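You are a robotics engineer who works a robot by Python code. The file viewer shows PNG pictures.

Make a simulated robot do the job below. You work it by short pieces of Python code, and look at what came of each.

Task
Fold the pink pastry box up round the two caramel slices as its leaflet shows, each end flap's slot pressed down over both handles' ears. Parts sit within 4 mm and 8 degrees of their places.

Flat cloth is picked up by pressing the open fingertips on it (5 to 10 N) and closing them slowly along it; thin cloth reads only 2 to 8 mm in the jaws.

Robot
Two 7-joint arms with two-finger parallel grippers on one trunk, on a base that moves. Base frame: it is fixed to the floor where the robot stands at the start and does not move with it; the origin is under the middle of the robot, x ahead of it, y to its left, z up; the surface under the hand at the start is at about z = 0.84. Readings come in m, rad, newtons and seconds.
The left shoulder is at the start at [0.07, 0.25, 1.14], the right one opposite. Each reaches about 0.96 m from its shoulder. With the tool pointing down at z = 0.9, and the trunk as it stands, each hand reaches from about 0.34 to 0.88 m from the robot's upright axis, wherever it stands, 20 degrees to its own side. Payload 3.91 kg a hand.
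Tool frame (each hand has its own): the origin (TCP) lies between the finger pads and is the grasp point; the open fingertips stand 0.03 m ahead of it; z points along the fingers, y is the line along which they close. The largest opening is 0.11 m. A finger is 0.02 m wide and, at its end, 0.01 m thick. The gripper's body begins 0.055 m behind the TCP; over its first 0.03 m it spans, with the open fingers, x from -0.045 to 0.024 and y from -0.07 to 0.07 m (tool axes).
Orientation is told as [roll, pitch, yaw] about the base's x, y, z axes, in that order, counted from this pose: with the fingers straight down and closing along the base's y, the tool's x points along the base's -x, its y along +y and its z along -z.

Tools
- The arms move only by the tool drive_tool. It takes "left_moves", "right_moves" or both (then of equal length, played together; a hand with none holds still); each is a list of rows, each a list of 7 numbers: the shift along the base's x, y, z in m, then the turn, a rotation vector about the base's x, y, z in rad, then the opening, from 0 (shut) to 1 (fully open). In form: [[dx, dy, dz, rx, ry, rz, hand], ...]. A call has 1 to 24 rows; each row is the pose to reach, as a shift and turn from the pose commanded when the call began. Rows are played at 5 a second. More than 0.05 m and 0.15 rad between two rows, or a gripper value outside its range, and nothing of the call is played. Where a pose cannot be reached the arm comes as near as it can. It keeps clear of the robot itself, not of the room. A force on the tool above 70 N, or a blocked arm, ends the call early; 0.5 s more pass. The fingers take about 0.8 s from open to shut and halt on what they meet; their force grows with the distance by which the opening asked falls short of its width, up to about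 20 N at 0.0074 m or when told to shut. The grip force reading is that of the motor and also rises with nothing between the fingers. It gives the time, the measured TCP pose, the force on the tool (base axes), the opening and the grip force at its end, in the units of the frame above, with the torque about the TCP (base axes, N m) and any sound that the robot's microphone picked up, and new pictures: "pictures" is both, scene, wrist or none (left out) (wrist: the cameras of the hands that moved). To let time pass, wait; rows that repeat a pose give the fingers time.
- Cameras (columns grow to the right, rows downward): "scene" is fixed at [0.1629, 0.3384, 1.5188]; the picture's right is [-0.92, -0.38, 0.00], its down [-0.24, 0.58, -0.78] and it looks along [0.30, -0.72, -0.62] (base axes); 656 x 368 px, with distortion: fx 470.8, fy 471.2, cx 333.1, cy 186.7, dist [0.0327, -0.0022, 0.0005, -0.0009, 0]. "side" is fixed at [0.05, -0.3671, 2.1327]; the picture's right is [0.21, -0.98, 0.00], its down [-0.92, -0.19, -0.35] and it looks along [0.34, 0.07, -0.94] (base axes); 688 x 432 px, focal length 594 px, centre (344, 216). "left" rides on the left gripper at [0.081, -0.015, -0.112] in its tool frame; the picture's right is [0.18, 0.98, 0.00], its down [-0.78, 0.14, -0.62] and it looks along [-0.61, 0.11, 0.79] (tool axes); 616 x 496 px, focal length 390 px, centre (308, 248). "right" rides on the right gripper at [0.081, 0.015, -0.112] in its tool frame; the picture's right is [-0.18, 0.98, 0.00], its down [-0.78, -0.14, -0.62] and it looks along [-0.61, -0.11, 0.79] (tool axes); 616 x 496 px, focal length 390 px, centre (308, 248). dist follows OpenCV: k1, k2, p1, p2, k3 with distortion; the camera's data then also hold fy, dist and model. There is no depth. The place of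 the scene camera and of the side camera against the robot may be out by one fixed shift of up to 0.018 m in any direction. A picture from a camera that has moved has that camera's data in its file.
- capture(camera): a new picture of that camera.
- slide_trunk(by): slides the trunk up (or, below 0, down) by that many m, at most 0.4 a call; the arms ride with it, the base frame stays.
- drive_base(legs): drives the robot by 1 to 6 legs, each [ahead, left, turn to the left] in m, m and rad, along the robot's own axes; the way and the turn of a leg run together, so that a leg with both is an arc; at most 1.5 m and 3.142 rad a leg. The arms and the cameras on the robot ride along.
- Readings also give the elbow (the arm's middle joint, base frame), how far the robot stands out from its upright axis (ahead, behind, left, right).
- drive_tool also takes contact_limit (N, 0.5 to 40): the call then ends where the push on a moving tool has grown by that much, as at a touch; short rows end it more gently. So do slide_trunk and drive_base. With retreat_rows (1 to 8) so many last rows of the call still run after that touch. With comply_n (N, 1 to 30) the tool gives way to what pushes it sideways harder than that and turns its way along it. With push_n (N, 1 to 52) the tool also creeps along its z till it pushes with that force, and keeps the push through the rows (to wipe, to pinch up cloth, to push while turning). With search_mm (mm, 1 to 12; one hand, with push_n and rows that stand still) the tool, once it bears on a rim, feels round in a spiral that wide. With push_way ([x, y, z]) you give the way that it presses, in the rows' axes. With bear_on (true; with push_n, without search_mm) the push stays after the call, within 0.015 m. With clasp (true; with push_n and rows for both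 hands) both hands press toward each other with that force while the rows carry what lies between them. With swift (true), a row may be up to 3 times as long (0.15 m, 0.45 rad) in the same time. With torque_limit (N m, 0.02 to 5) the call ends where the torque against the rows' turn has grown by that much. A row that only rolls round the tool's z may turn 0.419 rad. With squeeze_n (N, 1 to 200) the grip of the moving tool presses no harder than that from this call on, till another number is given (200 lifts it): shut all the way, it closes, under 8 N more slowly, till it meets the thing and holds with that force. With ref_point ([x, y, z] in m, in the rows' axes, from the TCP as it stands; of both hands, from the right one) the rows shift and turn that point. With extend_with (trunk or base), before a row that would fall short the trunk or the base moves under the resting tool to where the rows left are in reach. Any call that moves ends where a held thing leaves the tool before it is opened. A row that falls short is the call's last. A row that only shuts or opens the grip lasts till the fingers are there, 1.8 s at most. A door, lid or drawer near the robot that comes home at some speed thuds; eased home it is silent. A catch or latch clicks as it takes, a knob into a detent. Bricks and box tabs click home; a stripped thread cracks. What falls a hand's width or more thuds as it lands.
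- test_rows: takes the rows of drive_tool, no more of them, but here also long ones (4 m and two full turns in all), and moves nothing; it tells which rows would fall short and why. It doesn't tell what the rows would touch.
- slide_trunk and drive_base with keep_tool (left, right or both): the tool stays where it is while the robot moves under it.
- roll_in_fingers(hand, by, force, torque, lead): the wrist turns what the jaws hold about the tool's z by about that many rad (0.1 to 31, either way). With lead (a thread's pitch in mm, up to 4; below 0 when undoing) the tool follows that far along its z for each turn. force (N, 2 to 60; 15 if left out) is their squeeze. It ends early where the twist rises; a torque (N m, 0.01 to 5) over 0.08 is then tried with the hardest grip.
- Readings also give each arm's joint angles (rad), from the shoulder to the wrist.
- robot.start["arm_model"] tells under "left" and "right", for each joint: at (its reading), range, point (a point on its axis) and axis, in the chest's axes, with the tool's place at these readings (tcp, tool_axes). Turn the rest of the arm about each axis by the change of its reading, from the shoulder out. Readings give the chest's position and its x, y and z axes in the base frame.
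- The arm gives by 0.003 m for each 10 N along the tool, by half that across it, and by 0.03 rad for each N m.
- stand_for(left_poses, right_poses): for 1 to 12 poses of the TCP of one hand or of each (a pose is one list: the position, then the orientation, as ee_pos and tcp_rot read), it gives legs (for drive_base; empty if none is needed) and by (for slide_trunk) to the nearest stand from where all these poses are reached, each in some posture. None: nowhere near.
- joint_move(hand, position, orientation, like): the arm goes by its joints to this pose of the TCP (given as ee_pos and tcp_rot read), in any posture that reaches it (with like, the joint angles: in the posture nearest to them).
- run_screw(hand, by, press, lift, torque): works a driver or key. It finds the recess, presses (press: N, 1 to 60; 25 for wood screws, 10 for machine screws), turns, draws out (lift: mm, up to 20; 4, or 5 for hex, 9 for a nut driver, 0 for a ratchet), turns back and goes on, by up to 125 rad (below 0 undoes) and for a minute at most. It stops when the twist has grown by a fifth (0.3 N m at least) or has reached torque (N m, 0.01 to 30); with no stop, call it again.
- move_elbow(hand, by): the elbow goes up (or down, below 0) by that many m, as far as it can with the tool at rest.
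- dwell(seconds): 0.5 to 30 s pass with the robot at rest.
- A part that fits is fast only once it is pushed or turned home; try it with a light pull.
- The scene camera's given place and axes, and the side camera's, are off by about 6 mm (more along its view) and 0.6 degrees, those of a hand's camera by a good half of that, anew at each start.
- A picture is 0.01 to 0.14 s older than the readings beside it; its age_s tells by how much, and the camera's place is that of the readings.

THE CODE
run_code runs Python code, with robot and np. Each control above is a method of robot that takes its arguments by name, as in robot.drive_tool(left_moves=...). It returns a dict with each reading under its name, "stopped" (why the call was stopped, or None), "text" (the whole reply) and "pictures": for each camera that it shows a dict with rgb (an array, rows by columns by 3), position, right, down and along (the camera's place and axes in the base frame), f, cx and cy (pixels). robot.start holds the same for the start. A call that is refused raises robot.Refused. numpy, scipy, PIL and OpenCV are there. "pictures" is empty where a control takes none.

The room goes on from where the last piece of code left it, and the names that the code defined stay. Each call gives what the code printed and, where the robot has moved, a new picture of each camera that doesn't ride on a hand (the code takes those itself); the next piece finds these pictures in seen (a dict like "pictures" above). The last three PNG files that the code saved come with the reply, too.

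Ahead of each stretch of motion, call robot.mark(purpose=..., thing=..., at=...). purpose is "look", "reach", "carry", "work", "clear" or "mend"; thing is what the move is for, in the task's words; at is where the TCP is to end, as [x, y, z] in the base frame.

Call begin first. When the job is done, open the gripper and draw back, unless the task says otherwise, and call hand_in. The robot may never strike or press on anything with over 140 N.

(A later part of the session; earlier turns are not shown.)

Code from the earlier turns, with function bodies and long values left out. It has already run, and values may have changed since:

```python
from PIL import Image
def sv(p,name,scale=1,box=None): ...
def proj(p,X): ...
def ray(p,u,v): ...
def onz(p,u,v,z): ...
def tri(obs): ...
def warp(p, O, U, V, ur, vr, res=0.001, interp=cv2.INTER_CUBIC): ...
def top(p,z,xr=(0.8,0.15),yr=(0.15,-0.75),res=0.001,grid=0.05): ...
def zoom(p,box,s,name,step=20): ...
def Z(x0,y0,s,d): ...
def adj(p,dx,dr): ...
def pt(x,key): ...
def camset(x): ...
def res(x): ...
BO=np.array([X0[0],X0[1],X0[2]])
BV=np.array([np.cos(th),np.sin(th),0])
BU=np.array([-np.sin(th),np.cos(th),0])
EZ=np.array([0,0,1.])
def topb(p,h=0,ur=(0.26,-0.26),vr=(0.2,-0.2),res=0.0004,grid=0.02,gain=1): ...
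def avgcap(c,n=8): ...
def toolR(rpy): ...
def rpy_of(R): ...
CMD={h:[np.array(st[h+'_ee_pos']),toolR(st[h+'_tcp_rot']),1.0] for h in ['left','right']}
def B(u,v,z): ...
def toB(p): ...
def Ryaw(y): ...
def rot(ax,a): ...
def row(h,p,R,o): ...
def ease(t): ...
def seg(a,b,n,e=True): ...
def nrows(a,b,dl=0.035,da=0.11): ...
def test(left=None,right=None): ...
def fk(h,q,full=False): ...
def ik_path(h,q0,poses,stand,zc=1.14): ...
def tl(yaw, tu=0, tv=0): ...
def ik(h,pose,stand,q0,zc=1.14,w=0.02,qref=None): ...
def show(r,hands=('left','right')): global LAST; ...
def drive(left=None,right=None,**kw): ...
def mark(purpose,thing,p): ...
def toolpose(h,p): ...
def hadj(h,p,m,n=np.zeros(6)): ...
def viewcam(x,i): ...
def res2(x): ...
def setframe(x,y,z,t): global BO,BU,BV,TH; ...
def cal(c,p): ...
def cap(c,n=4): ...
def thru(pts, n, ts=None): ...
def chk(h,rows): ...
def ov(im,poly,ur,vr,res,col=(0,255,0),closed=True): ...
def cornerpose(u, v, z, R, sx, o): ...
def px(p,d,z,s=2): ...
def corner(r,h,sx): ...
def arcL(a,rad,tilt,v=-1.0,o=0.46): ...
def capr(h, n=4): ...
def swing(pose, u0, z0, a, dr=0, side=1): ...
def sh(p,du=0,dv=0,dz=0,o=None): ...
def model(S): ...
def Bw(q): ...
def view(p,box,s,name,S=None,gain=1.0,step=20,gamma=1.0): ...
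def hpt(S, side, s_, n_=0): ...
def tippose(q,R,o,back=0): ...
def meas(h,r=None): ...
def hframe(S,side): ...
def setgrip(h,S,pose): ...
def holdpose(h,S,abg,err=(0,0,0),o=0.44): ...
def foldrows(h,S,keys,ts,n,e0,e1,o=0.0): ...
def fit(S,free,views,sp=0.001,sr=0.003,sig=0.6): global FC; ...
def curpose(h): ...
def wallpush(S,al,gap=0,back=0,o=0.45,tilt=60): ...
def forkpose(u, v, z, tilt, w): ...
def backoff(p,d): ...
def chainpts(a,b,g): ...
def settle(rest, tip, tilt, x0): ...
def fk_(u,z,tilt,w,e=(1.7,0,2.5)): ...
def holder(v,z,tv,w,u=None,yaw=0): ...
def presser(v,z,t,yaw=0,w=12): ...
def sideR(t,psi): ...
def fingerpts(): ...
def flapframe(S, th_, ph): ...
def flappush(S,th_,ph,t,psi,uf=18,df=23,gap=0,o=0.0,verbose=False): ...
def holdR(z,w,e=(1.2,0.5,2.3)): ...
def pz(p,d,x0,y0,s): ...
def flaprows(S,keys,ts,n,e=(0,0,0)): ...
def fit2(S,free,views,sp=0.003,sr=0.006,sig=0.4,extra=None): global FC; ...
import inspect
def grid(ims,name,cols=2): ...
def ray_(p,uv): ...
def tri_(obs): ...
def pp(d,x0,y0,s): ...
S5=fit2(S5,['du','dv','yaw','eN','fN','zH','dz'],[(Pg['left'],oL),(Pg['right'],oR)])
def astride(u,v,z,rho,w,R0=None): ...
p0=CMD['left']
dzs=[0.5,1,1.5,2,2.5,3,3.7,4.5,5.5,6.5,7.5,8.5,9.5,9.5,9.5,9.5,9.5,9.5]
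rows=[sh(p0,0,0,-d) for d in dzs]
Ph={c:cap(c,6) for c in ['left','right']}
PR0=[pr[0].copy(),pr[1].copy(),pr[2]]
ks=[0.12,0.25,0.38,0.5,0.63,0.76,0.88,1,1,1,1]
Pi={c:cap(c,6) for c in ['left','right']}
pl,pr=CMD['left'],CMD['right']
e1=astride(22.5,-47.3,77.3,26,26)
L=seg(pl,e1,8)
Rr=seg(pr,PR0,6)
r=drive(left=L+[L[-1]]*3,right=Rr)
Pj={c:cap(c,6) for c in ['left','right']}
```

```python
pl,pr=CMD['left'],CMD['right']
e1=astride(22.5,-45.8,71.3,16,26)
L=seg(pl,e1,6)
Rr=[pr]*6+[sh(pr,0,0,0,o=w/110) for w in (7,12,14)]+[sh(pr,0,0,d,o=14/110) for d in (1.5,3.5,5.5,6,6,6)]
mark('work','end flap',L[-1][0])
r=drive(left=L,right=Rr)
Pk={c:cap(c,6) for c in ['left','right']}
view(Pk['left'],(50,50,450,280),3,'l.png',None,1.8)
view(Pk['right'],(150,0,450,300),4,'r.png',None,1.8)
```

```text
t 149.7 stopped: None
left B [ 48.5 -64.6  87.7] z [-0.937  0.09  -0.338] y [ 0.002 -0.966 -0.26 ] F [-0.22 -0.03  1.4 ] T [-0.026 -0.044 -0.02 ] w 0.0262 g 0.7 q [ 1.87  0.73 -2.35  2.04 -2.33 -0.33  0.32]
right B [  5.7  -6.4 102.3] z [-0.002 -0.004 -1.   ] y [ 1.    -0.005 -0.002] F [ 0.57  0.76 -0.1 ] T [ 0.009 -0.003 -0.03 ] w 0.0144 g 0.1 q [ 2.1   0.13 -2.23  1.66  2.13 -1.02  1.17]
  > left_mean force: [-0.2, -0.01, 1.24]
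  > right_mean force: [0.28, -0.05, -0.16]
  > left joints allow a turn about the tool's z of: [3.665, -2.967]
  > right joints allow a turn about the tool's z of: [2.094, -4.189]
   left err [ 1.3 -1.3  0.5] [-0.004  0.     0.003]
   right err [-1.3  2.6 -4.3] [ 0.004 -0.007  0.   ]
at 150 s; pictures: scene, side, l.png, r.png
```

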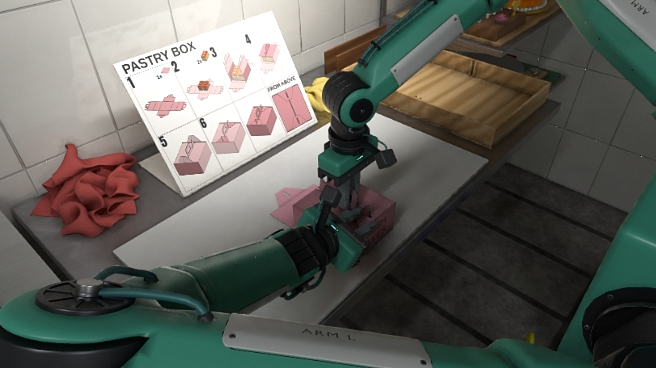

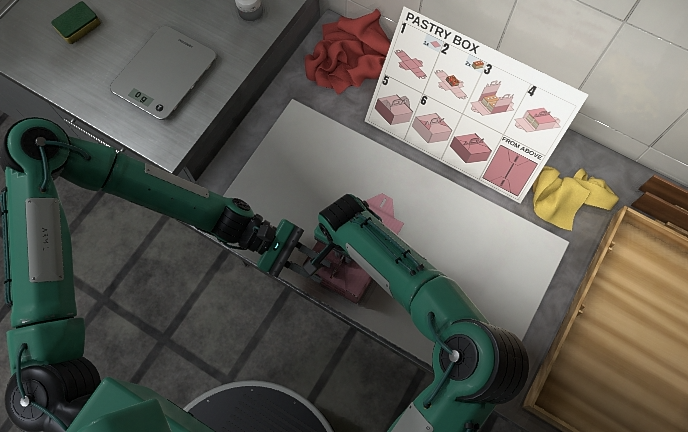

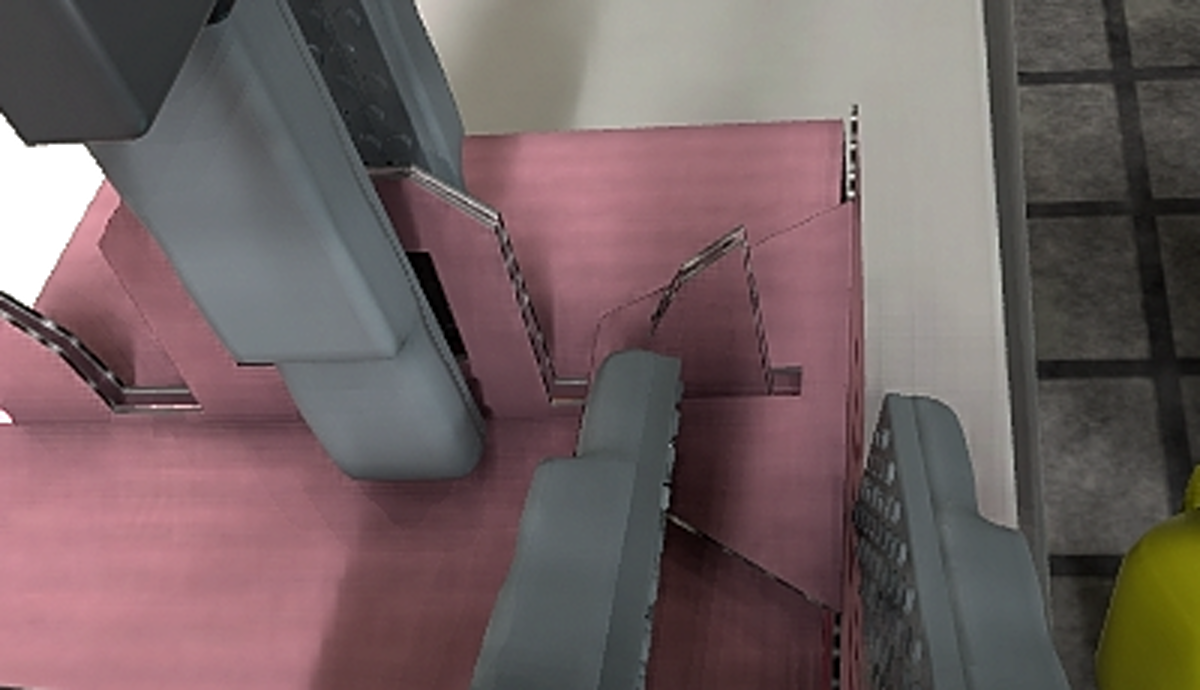

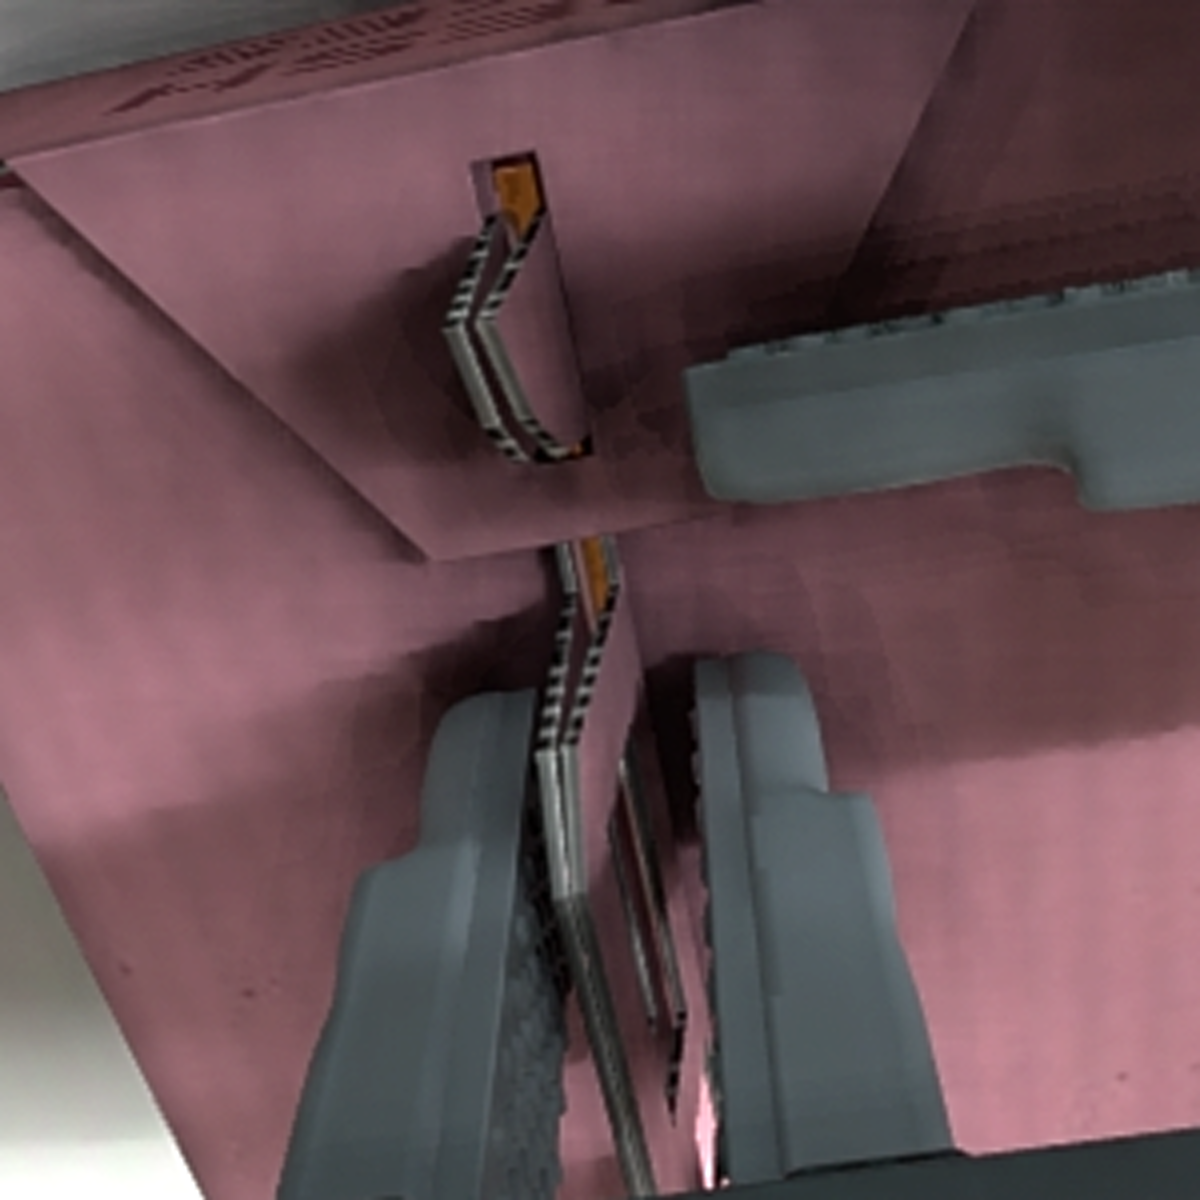

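```python
pl=CMD['left']
L=[sh(pl,0,-a,d) for a,d in ((0.3,1),(1,2.5),(2.2,4.5),(3.5,6.5),(4.5,8),(5,8.5),(5,8.5),(5,8.5),(5,8.5),(5,8.5))]
mark('clear','end flap',L[-1][0])
r=drive(left=L);show(r,['right'])
Pm={c:cap(c,6) for c in ['left','right']}
view(Pm['left'],(50,50,450,280),3,'l.png',None,1.8)
view(Pm['right'],(150,0,450,300),4,'r.png',None,1.8)
```

```text
t 151.8 stopped: None
left B [ 47.5 -69.   95.7] z [-0.936  0.089 -0.34 ] y [ 0.003 -0.965 -0.261] F [-0.28  0.1   0.3 ] T [-0.003  0.022  0.   ] w 0.0259 g 0.2 q [ 1.89  0.73 -2.34  2.07 -2.33 -0.32  0.32]
  > left_mean force: [-0.12, -0.32, 0.25]
  > right_mean force: [-0.15, 0.26, -0.12]
  > left joints allow a turn about the tool's z of: [3.665, -2.967]
   left err [ 0.3 -0.7  0. ] [-0.004  0.003  0.003]
t 151.8 stopped: None
right B [  5.7  -6.4 102.2] z [-0.002 -0.004 -1.   ] y [ 1.    -0.005 -0.002] F [0.16 0.16 0.1 ] T [-0.016 -0.016  0.01 ] w 0.0144 g 0.1 q [ 2.1   0.13 -2.23  1.66  2.13 -1.02  1.18]
  > left_mean force: [-0.12, -0.32, 0.25]
  > right_mean force: [-0.15, 0.26, -0.12]
  > left joints allow a turn about the tool's z of: [3.665, -2.967]
at 152 s; pictures: scene, side, l.png, r.png
```

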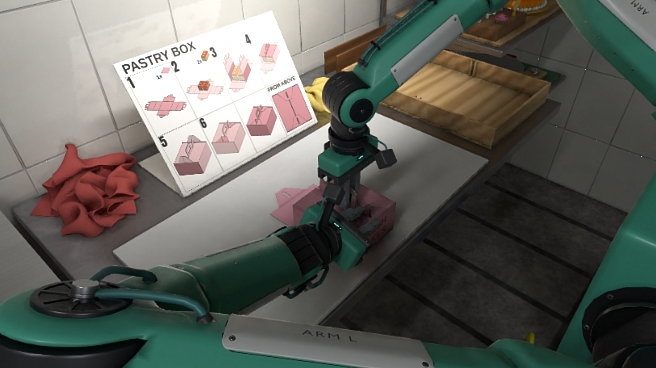

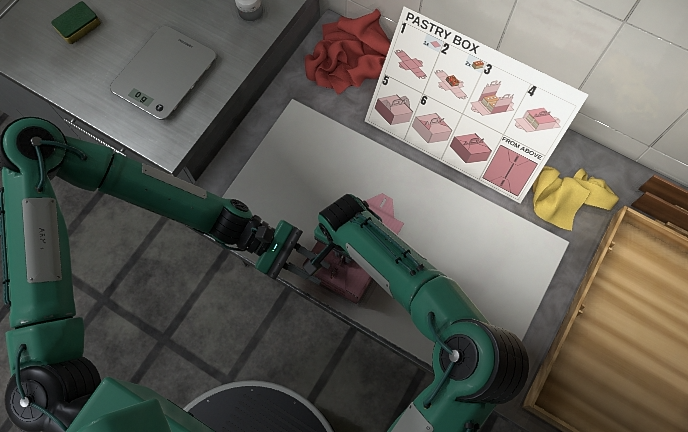

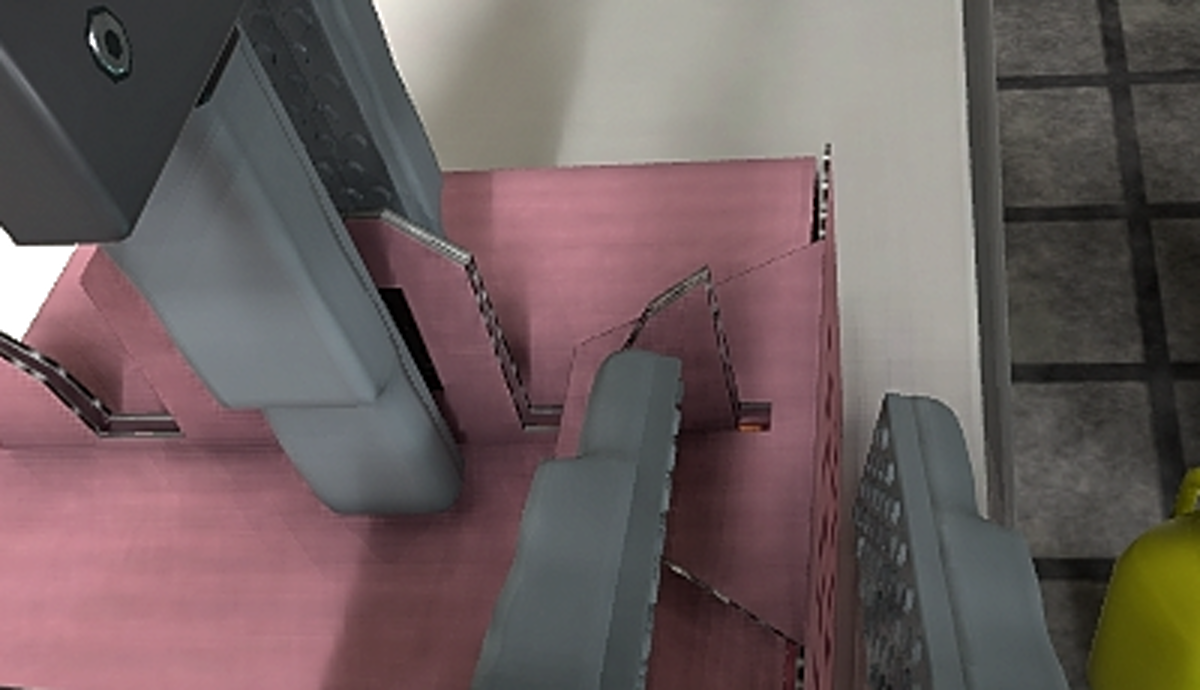

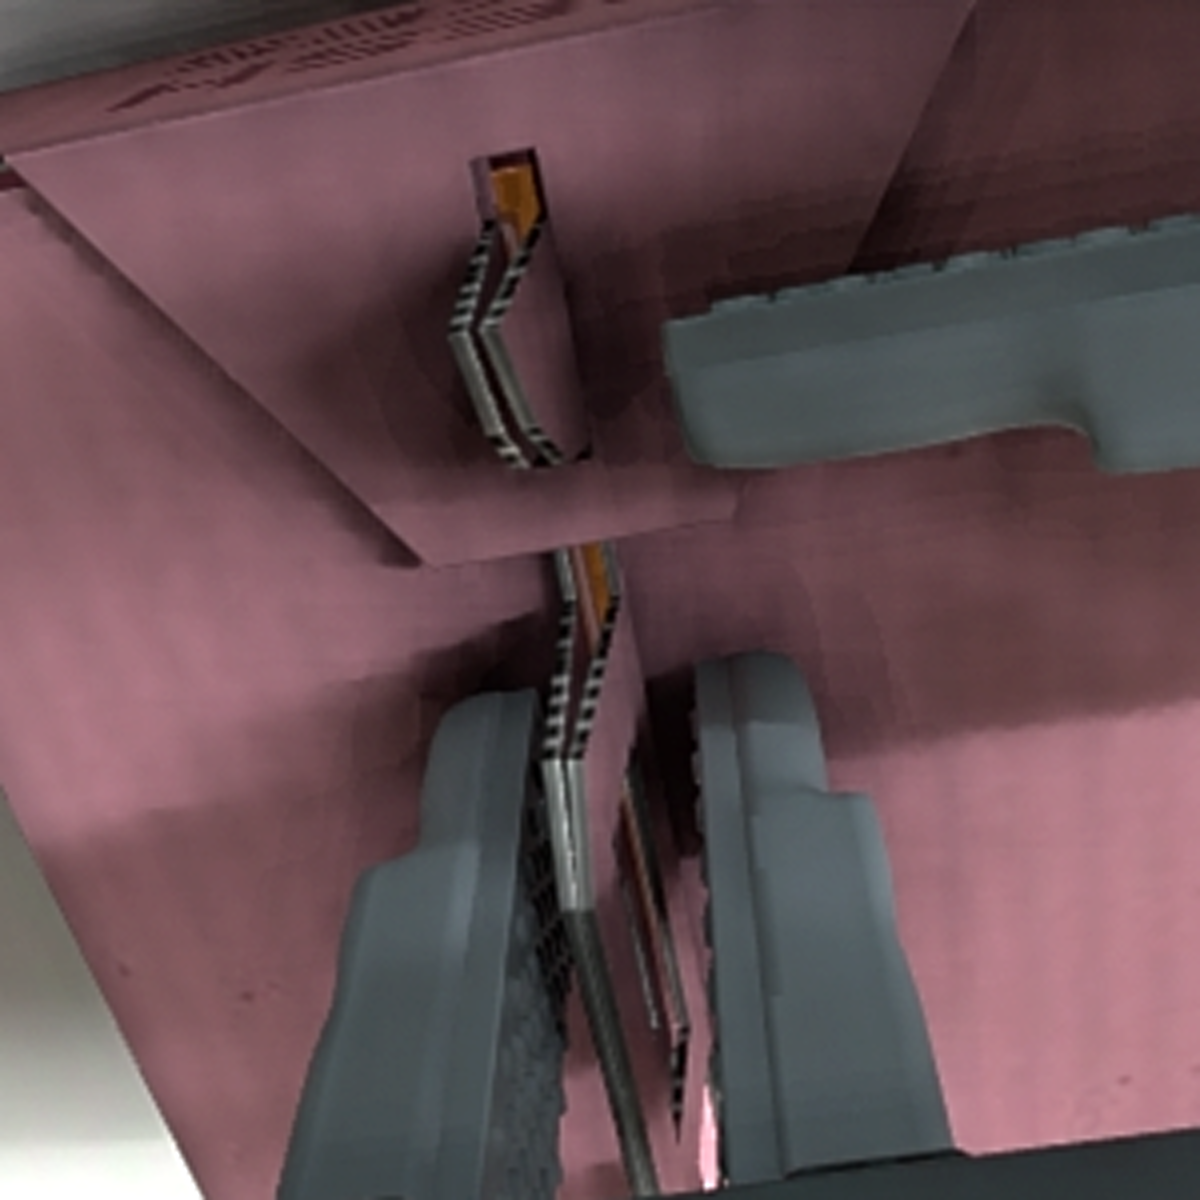

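```python
r=robot.dwell(seconds=5);show(r)
Pn={c:cap(c,8) for c in ['left','right']}
view(Pn['left'],(50,50,450,280),3,'l.png',None,1.8)
view(Pn['right'],(50,0,450,300),3,'r.png',None,1.8)
d=np.abs(Pn['right']['rgb'].astype(float)-Pm['right']['rgb'].astype(float))
Image.fromarray(np.clip(d*6,0,255).astype(np.uint8)[0:300,50:450]).resize((1200,900)).save('a.png')
```

```text
t 156.8 stopped: None
left B [ 47.5 -69.   95.6] z [-0.936  0.089 -0.34 ] y [ 0.003 -0.965 -0.261] F [ 0.15 -0.79 -0.2 ] T [-0.016 -0.016  0.02 ] w 0.0259 g 0.1 q [ 1.89  0.73 -2.34  2.07 -2.33 -0.32  0.32]
right B [  5.7  -6.4 102.2] z [-0.002 -0.004 -1.   ] y [ 1.    -0.005 -0.002] F [ 1.2 -0.2  0.7] T [-0.016  0.016  0.   ] w 0.0144 g 0.0 q [ 2.1   0.13 -2.23  1.66  2.13 -1.02  1.18]
  > left_mean force: [-0.02, 0.05, 0.04]
  > right_mean force: [-0.13, -0.07, -0.16]
at 157 s; pictures: scene, side, l.png, r.png, a.png
```

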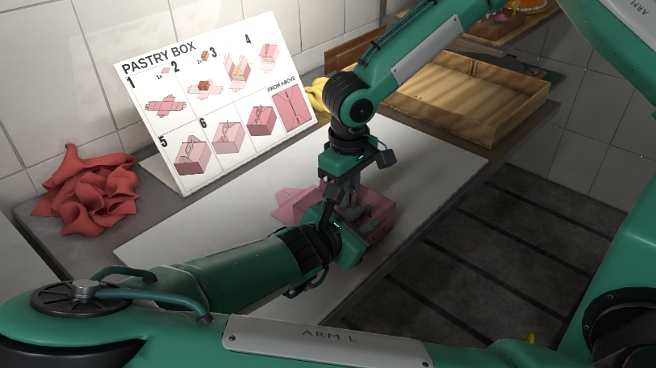

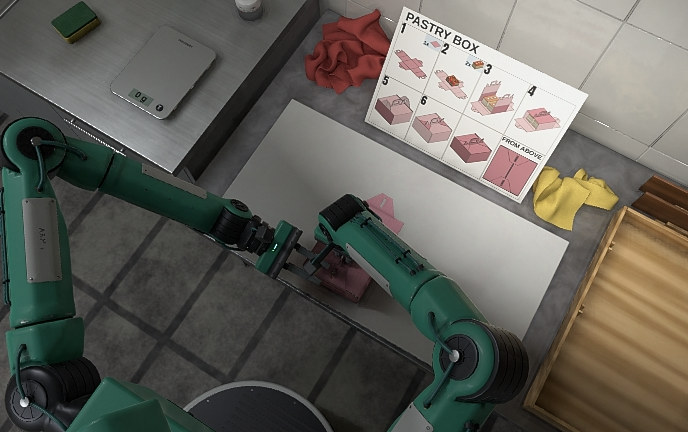

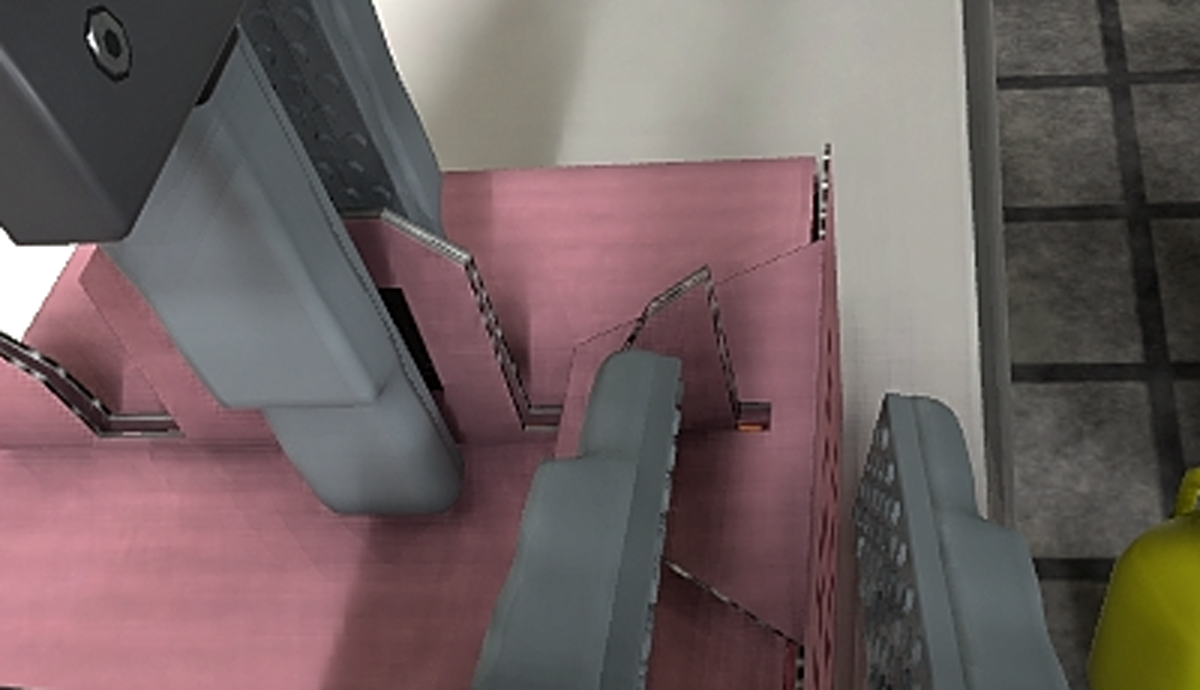

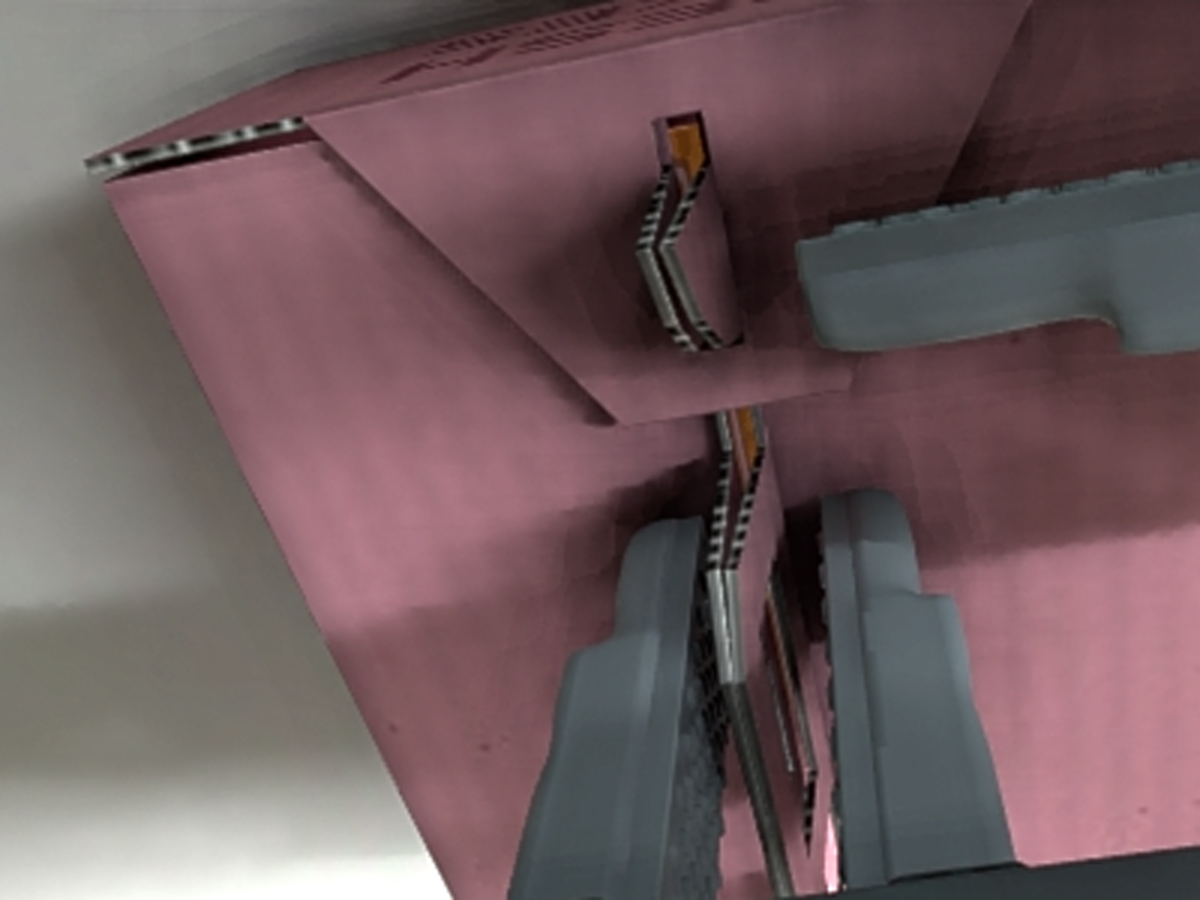

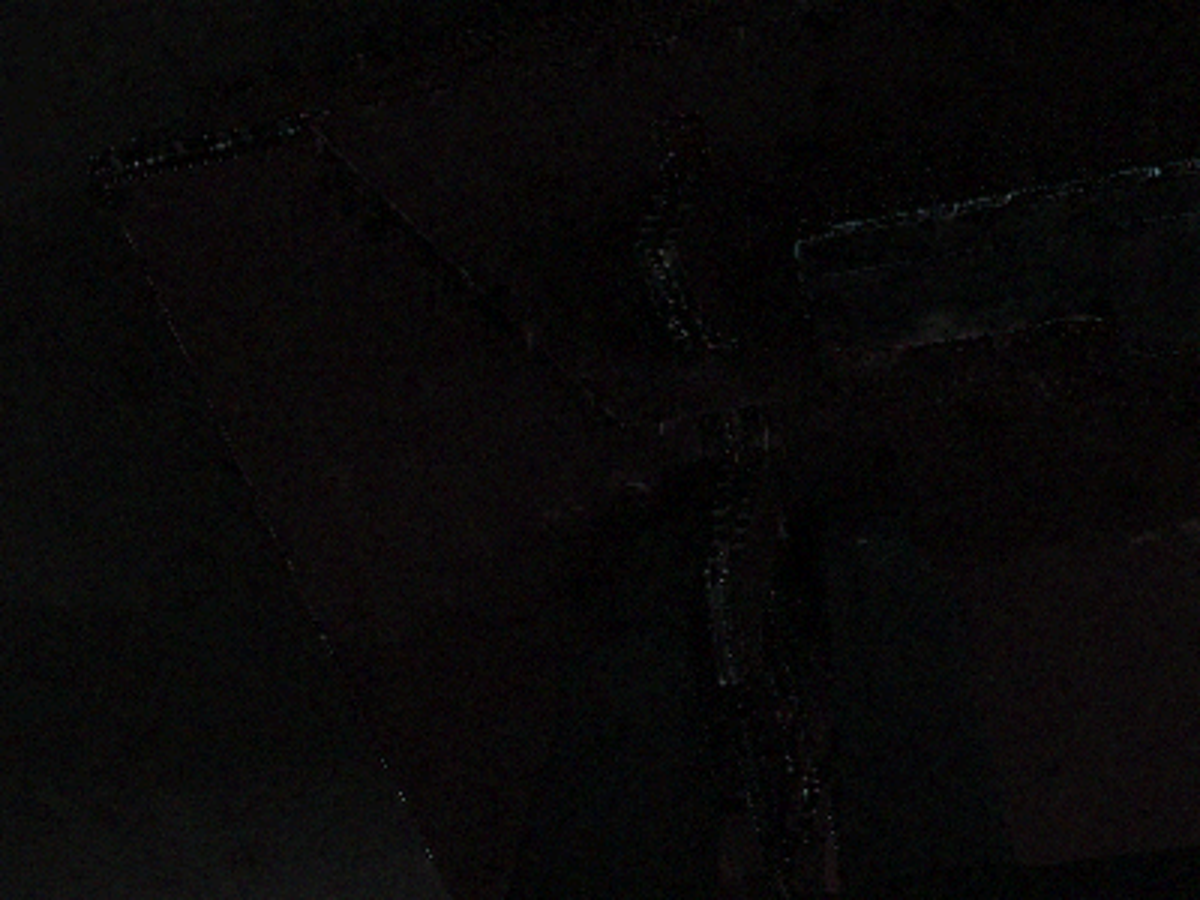

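```python
oL=pp({('w',-1,-1):(814,157),('ew',-1,-1):(828,145),('fb',-1,-1):(821,241),('ft',-1,-1):(577,346),('s0',-1,-1):(770,402),('s0',1,-1):(769,431),('ear',1,-1):(708,277),('ch',1,-1):(469,264),('top',1,-1):(384,216),('hroot',1,-1):(526,427),('hroot',1,1):(181,434),('ein',1,1):(101,434)},50,50,3)
oR=pp({('w',-1,-1):(106,182),('ew',-1,-1):(86,165),('fb',-1,-1):(304,120),('ft',-1,-1):(618,425),('ft',1,-1):(850,389),('s0',-1,-1):(652,119),('s0',1,-1):(702,110),('s1',1,-1):(744,344),('ear',-1,-1):(647,249),('ch',-1,-1):(716,570),('top',-1,-1):(729,683)},50,0,3)
S6=dict(S5);S6.update(eN=89.5,fN=178,zH=70,uH=1.2,gL=92,gR=92)
S6=fit2(S6,['du','dv','yaw','eN','fN','zH','dz','uH','gL','gR'],[(Pn['left'],oL),(Pn['right'],oR)])
view(FC[0],(50,50,450,280),3,'l.png',S6,1.8)
view(FC[1],(50,0,450,300),3,'r.png',S6,1.8)
print({k:round(float(v),1) for k,v in S6.items()})
```

```text
rms 0.85 {'du': '4.9+-2.2', 'dv': '2.0+-2.2', 'yaw': '0.7+-0.3', 'eN': '88.8+-0.1', 'fN': '176.2+-0.4', 'zH': '70.2+-0.3', 'dz': '1.0+-2.2', 'uH': '-1.5+-0.2', 'gL': '92.3+-0.4', 'gR': '90.2+-0.4'} [ 0.1 -0.8 -0.5  0.   1.1 -1.1 -0.1  0.8  0.5 -1.8  1.1  1.1]
{'du': 4.9, 'dv': 2.0, 'yaw': 0.7, 'aL': 91.5, 'bL': 177.4, 'gL': 92.3, 'aR': 89.0, 'bR': 177.4, 'gR': 90.2, 'eF': 0.0, 'fF': 0.0, 'eN': 88.8, 'fN': 176.2, 'zH': 70.2, 'uH': -1.5, 'dz': 1.0}
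at 157 s; pictures: l.png, r.png
```

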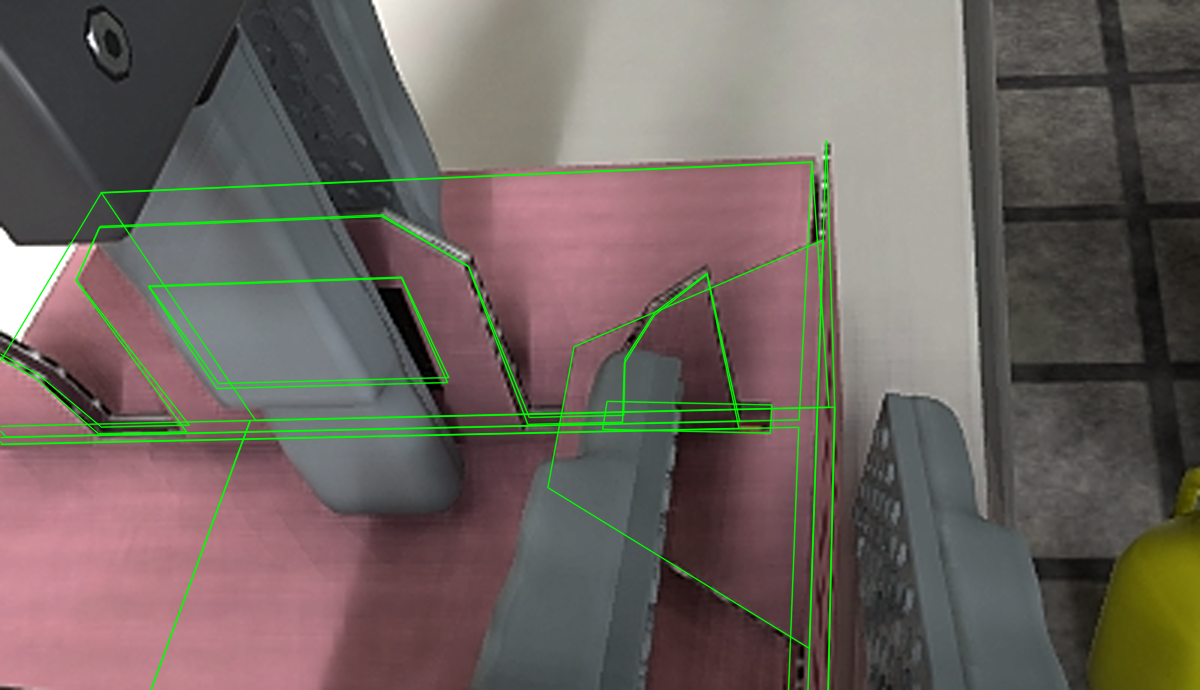

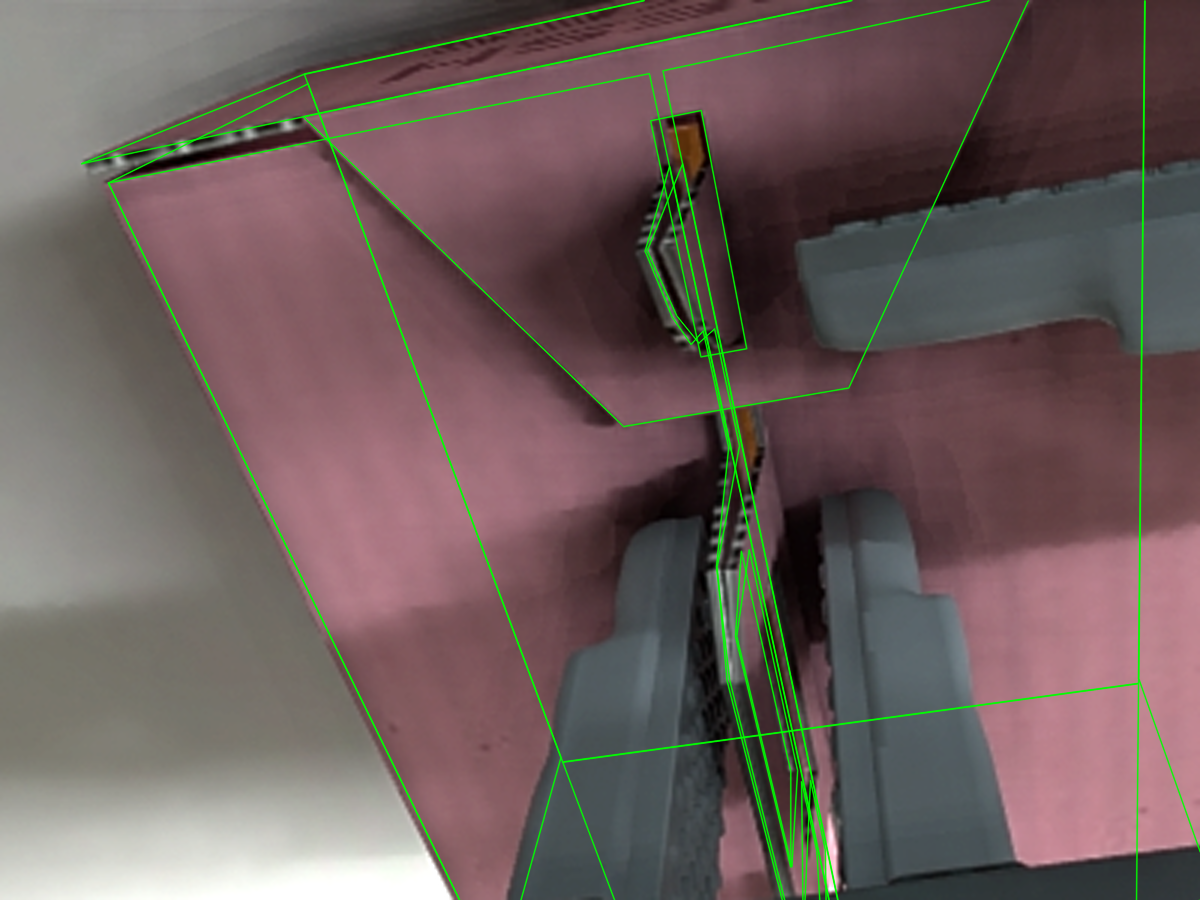

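```python
zoom(Pn['right'],(250,25,320,135),9,'r.png',10)
Ps={c:cap(c,8) for c in ['side','scene']}
S7=dict(S6);S7.update(uH=0,aL=89,aR=89,dz=0.5)
view(Ps['side'],(260,60,600,330),4,'s.png',S7,1.2)
view(Ps['scene'],(110,90,430,290),4,'c.png',S7,1.2)
```

```text
at 157 s; pictures: r.png, s.png, c.png
```

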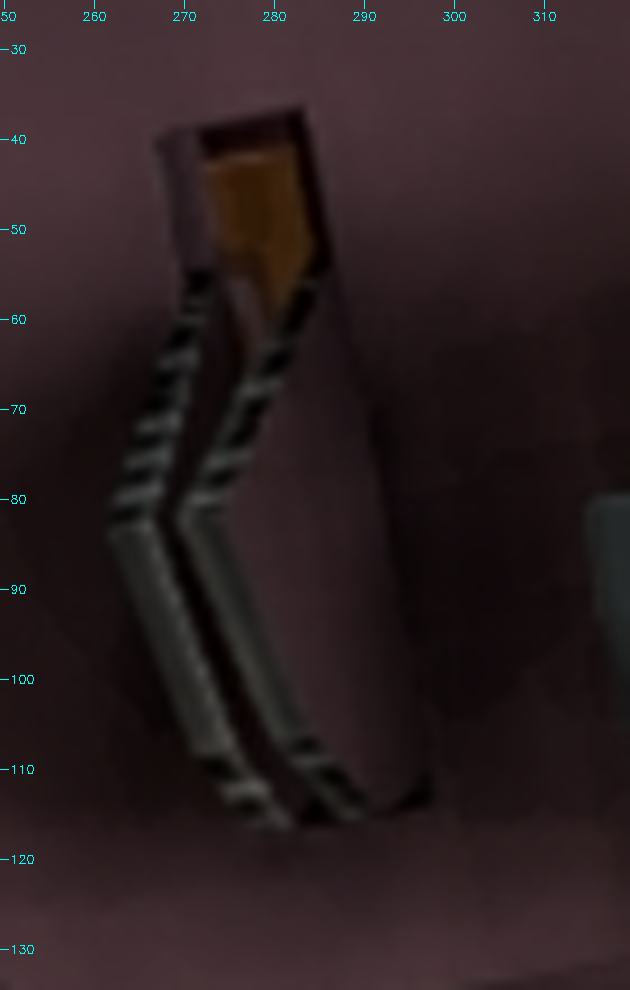

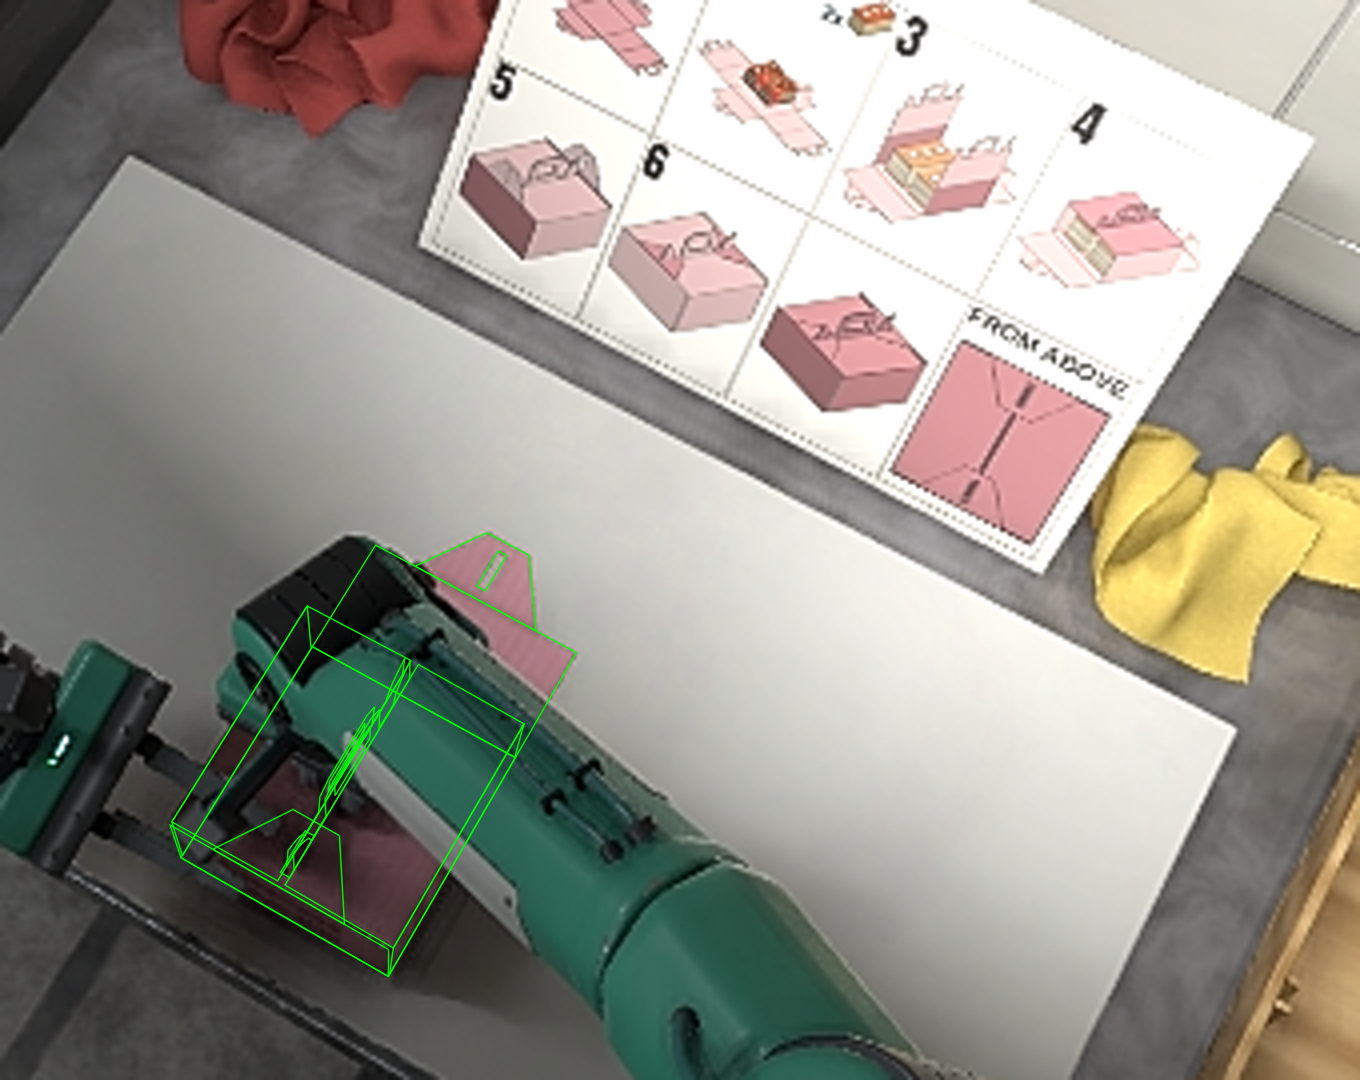

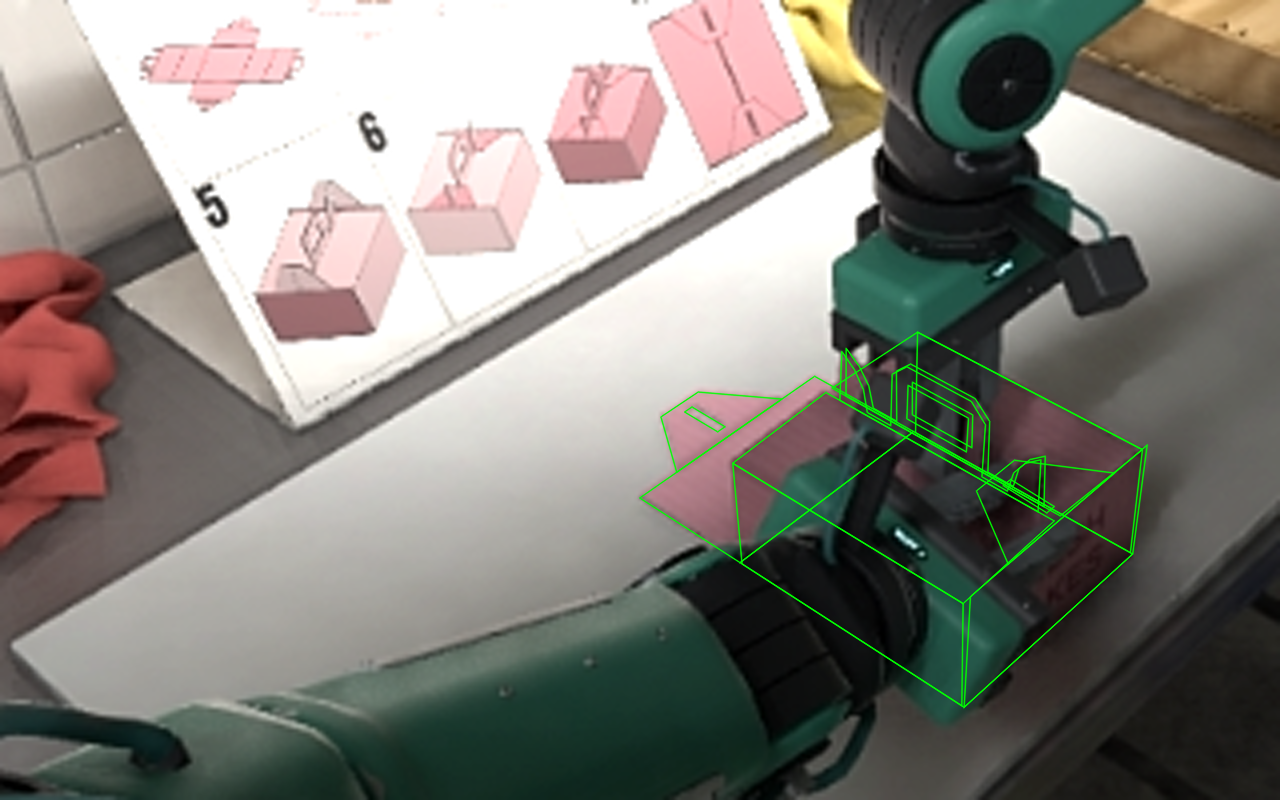

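```python
def at(p,x,y,z): return toB(onz(p,x,y,BO[2]+z/1000))
p=FC[1]
print('ear tips',at(p,261.6,83.5,101.5).round(2),at(p,274.3,81.2,101.5).round(2))
print('slot near',at(p,266.8,39.2,74.5).round(2),at(p,283,36.5,74.5).round(2),'far',at(p,297.6,114.2,76).round(2))
p=Pn['right']
print('ear tips',at(p,261.6,83.5,101.5).round(2),at(p,274.3,81.2,101.5).round(2))
print('slot near',at(p,266.8,39.2,74.5).round(2),at(p,283,36.5,74.5).round(2),'far',at(p,297.6,114.2,76).round(2))
p=Pj['right']
print('pinched: ear tips',at(p,50+661/3-.5,252/3-.5,99.3).round(2),at(p,50+686/3-.5,248/3-.5,99.3).round(2),'slot',at(p,50+656/3-.5,136/3-.5,75).round(2),at(p,50+707/3-.5,127/3-.5,75).round(2))
pz(Ps['side'],{'leafL':(420,243,-12),'leafR':(1040,575,-12),'bL':(128,157,-1.5),'bR':(1238,732,-1.5)},260,60,4)
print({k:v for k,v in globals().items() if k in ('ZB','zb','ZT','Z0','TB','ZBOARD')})
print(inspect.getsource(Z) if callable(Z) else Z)
```

```text
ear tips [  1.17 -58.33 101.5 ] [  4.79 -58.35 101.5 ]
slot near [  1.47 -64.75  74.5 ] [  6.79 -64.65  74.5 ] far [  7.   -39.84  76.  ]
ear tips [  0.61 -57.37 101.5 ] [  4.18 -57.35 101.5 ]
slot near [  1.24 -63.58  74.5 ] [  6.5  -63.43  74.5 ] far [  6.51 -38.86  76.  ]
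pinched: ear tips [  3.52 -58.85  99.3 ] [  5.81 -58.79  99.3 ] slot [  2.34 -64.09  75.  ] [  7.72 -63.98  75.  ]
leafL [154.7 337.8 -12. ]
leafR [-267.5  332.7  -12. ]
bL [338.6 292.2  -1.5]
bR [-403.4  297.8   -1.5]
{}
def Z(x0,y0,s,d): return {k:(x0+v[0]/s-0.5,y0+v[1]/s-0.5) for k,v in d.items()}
at 157 s; pictures: none, as the robot has not moved
```

```python
SF=dict(S7);SF.update(du=5.2,dv=2.2,yaw=0.5,dz=0)
def Wb(S,u,v,z):
    t=np.radians(S['yaw']);R=rot(EZ,t);return B(S['du'],S['dv'],0)+R@(u*BU+v*BV+z*EZ)/1000
def hook(S,u,v,z,tv,w,side=1):
    # right hand closing along v; (u,v,z) in the box's own frame = tip edge of the far finger's pad (side=0: midway between the pads)
    R=rot(EZ,np.radians(S['yaw']))@tl(90,0,tv)
    return [Wb(S,u,v,z)-R@np.array([0,-side*w/2000,0.030]),R,w/110]
print(toB(Wb(SF,0,183.9,0)),model(SF)[0]['ft',1,1],model(SF)[0]['ft',-1,1])
a=CMD['right'];hv_=hook(SF,-8,190,22,2.7,70)
m1=sh(a,0,2,38,o=0.16);m2=[B(3,25,165),tl(18),0.3];m3=[B(-1,120,150),tl(66,0,2),0.58];m4=sh(hv_,0,0,50)
rows=thru([a,m1,m2,m3,m4,hv_],18,[0,0.17,0.32,0.6,0.8,1])
for q in rows: print(toB(q[0]).round(0),round(np.degrees(np.arctan2(-(q[1][:,1]@BV),q[1][:,1]@BU))),round(q[2]*110))
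print(chk('right',rows),test(right=rows))
```

```text
[  6.8048 186.093    0.    ] [ 20.9043 185.97     0.    ] [ -7.2947 186.216    0.    ]
[  7.  -9. 121.] 0 15
[  7.  -8. 133.] 0 16
[  7.  -7. 144.] 0 18
[  6.  -1. 154.] 6 23
[  4.  13. 162.] 13 29
[  3.  29. 165.] 20 34
[  2.  46. 164.] 30 41
[  1.  67. 162.] 39 47
[ -0.  88. 158.] 49 53
[ -1. 107. 154.] 58 59
[ -1. 123. 149.] 67 64
[ -1. 137. 139.] 74 66
[ -1. 150. 125.] 81 68
[ -1. 158. 109.] 88 69
[ -1. 159.  96.] 90 70
[ -1. 159.  82.] 90 70
[ -1. 159.  68.] 90 70
[ -1. 159.  54.] 90 70
[0.021 0.166] every row is in reach
at 157 s; pictures: scene, side
```

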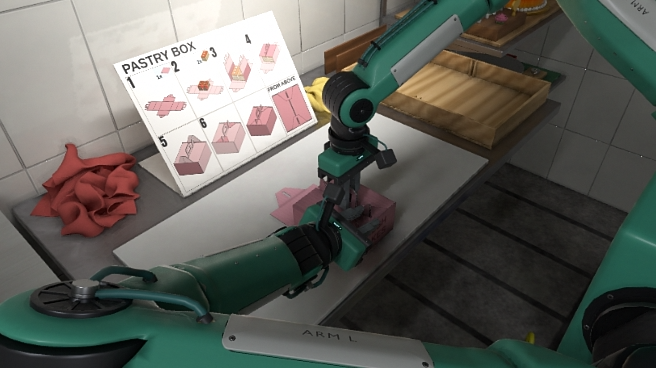

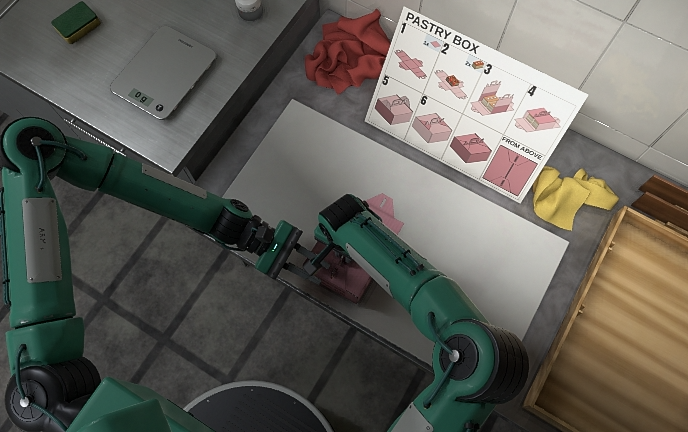

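```python
rows=thru([a,sh(a,0,0,8,o=0.14),m1,m2,m3,m4,hv_],22,[0,0.055,0.19,0.33,0.62,0.81,1])
print(chk('right',rows))
mark('reach','far end flap',hv_[0])
r=drive(right=rows)
Po={c:cap(c,6) for c in ['left','right']}
view(Po['right'],(100,0,616,330),2,'r.png',SF,1.5)
view(Po['left'],(0,0,450,280),3,'l.png',None,1.5)
```

```text
[0.017 0.131]
t 161.8 stopped: None
right B [ -1.6 159.7  49.2] z [-0.    -0.046 -0.999] y [-0.009 -0.999  0.046] F [ 0.45  0.38 -0.3 ] T [ 0.009 -0.003  0.03 ] w 0.0704 g 0.1 q [ 1.7   0.04 -2.01  0.91  1.98 -1.34 -0.79]
  > right joints allow a turn about the tool's z of: [4.014, -2.094]
   right err [-0.1  0.9 -4.4] [-0.001  0.     0.   ]
at 162 s; pictures: scene, side, r.png, l.png
```

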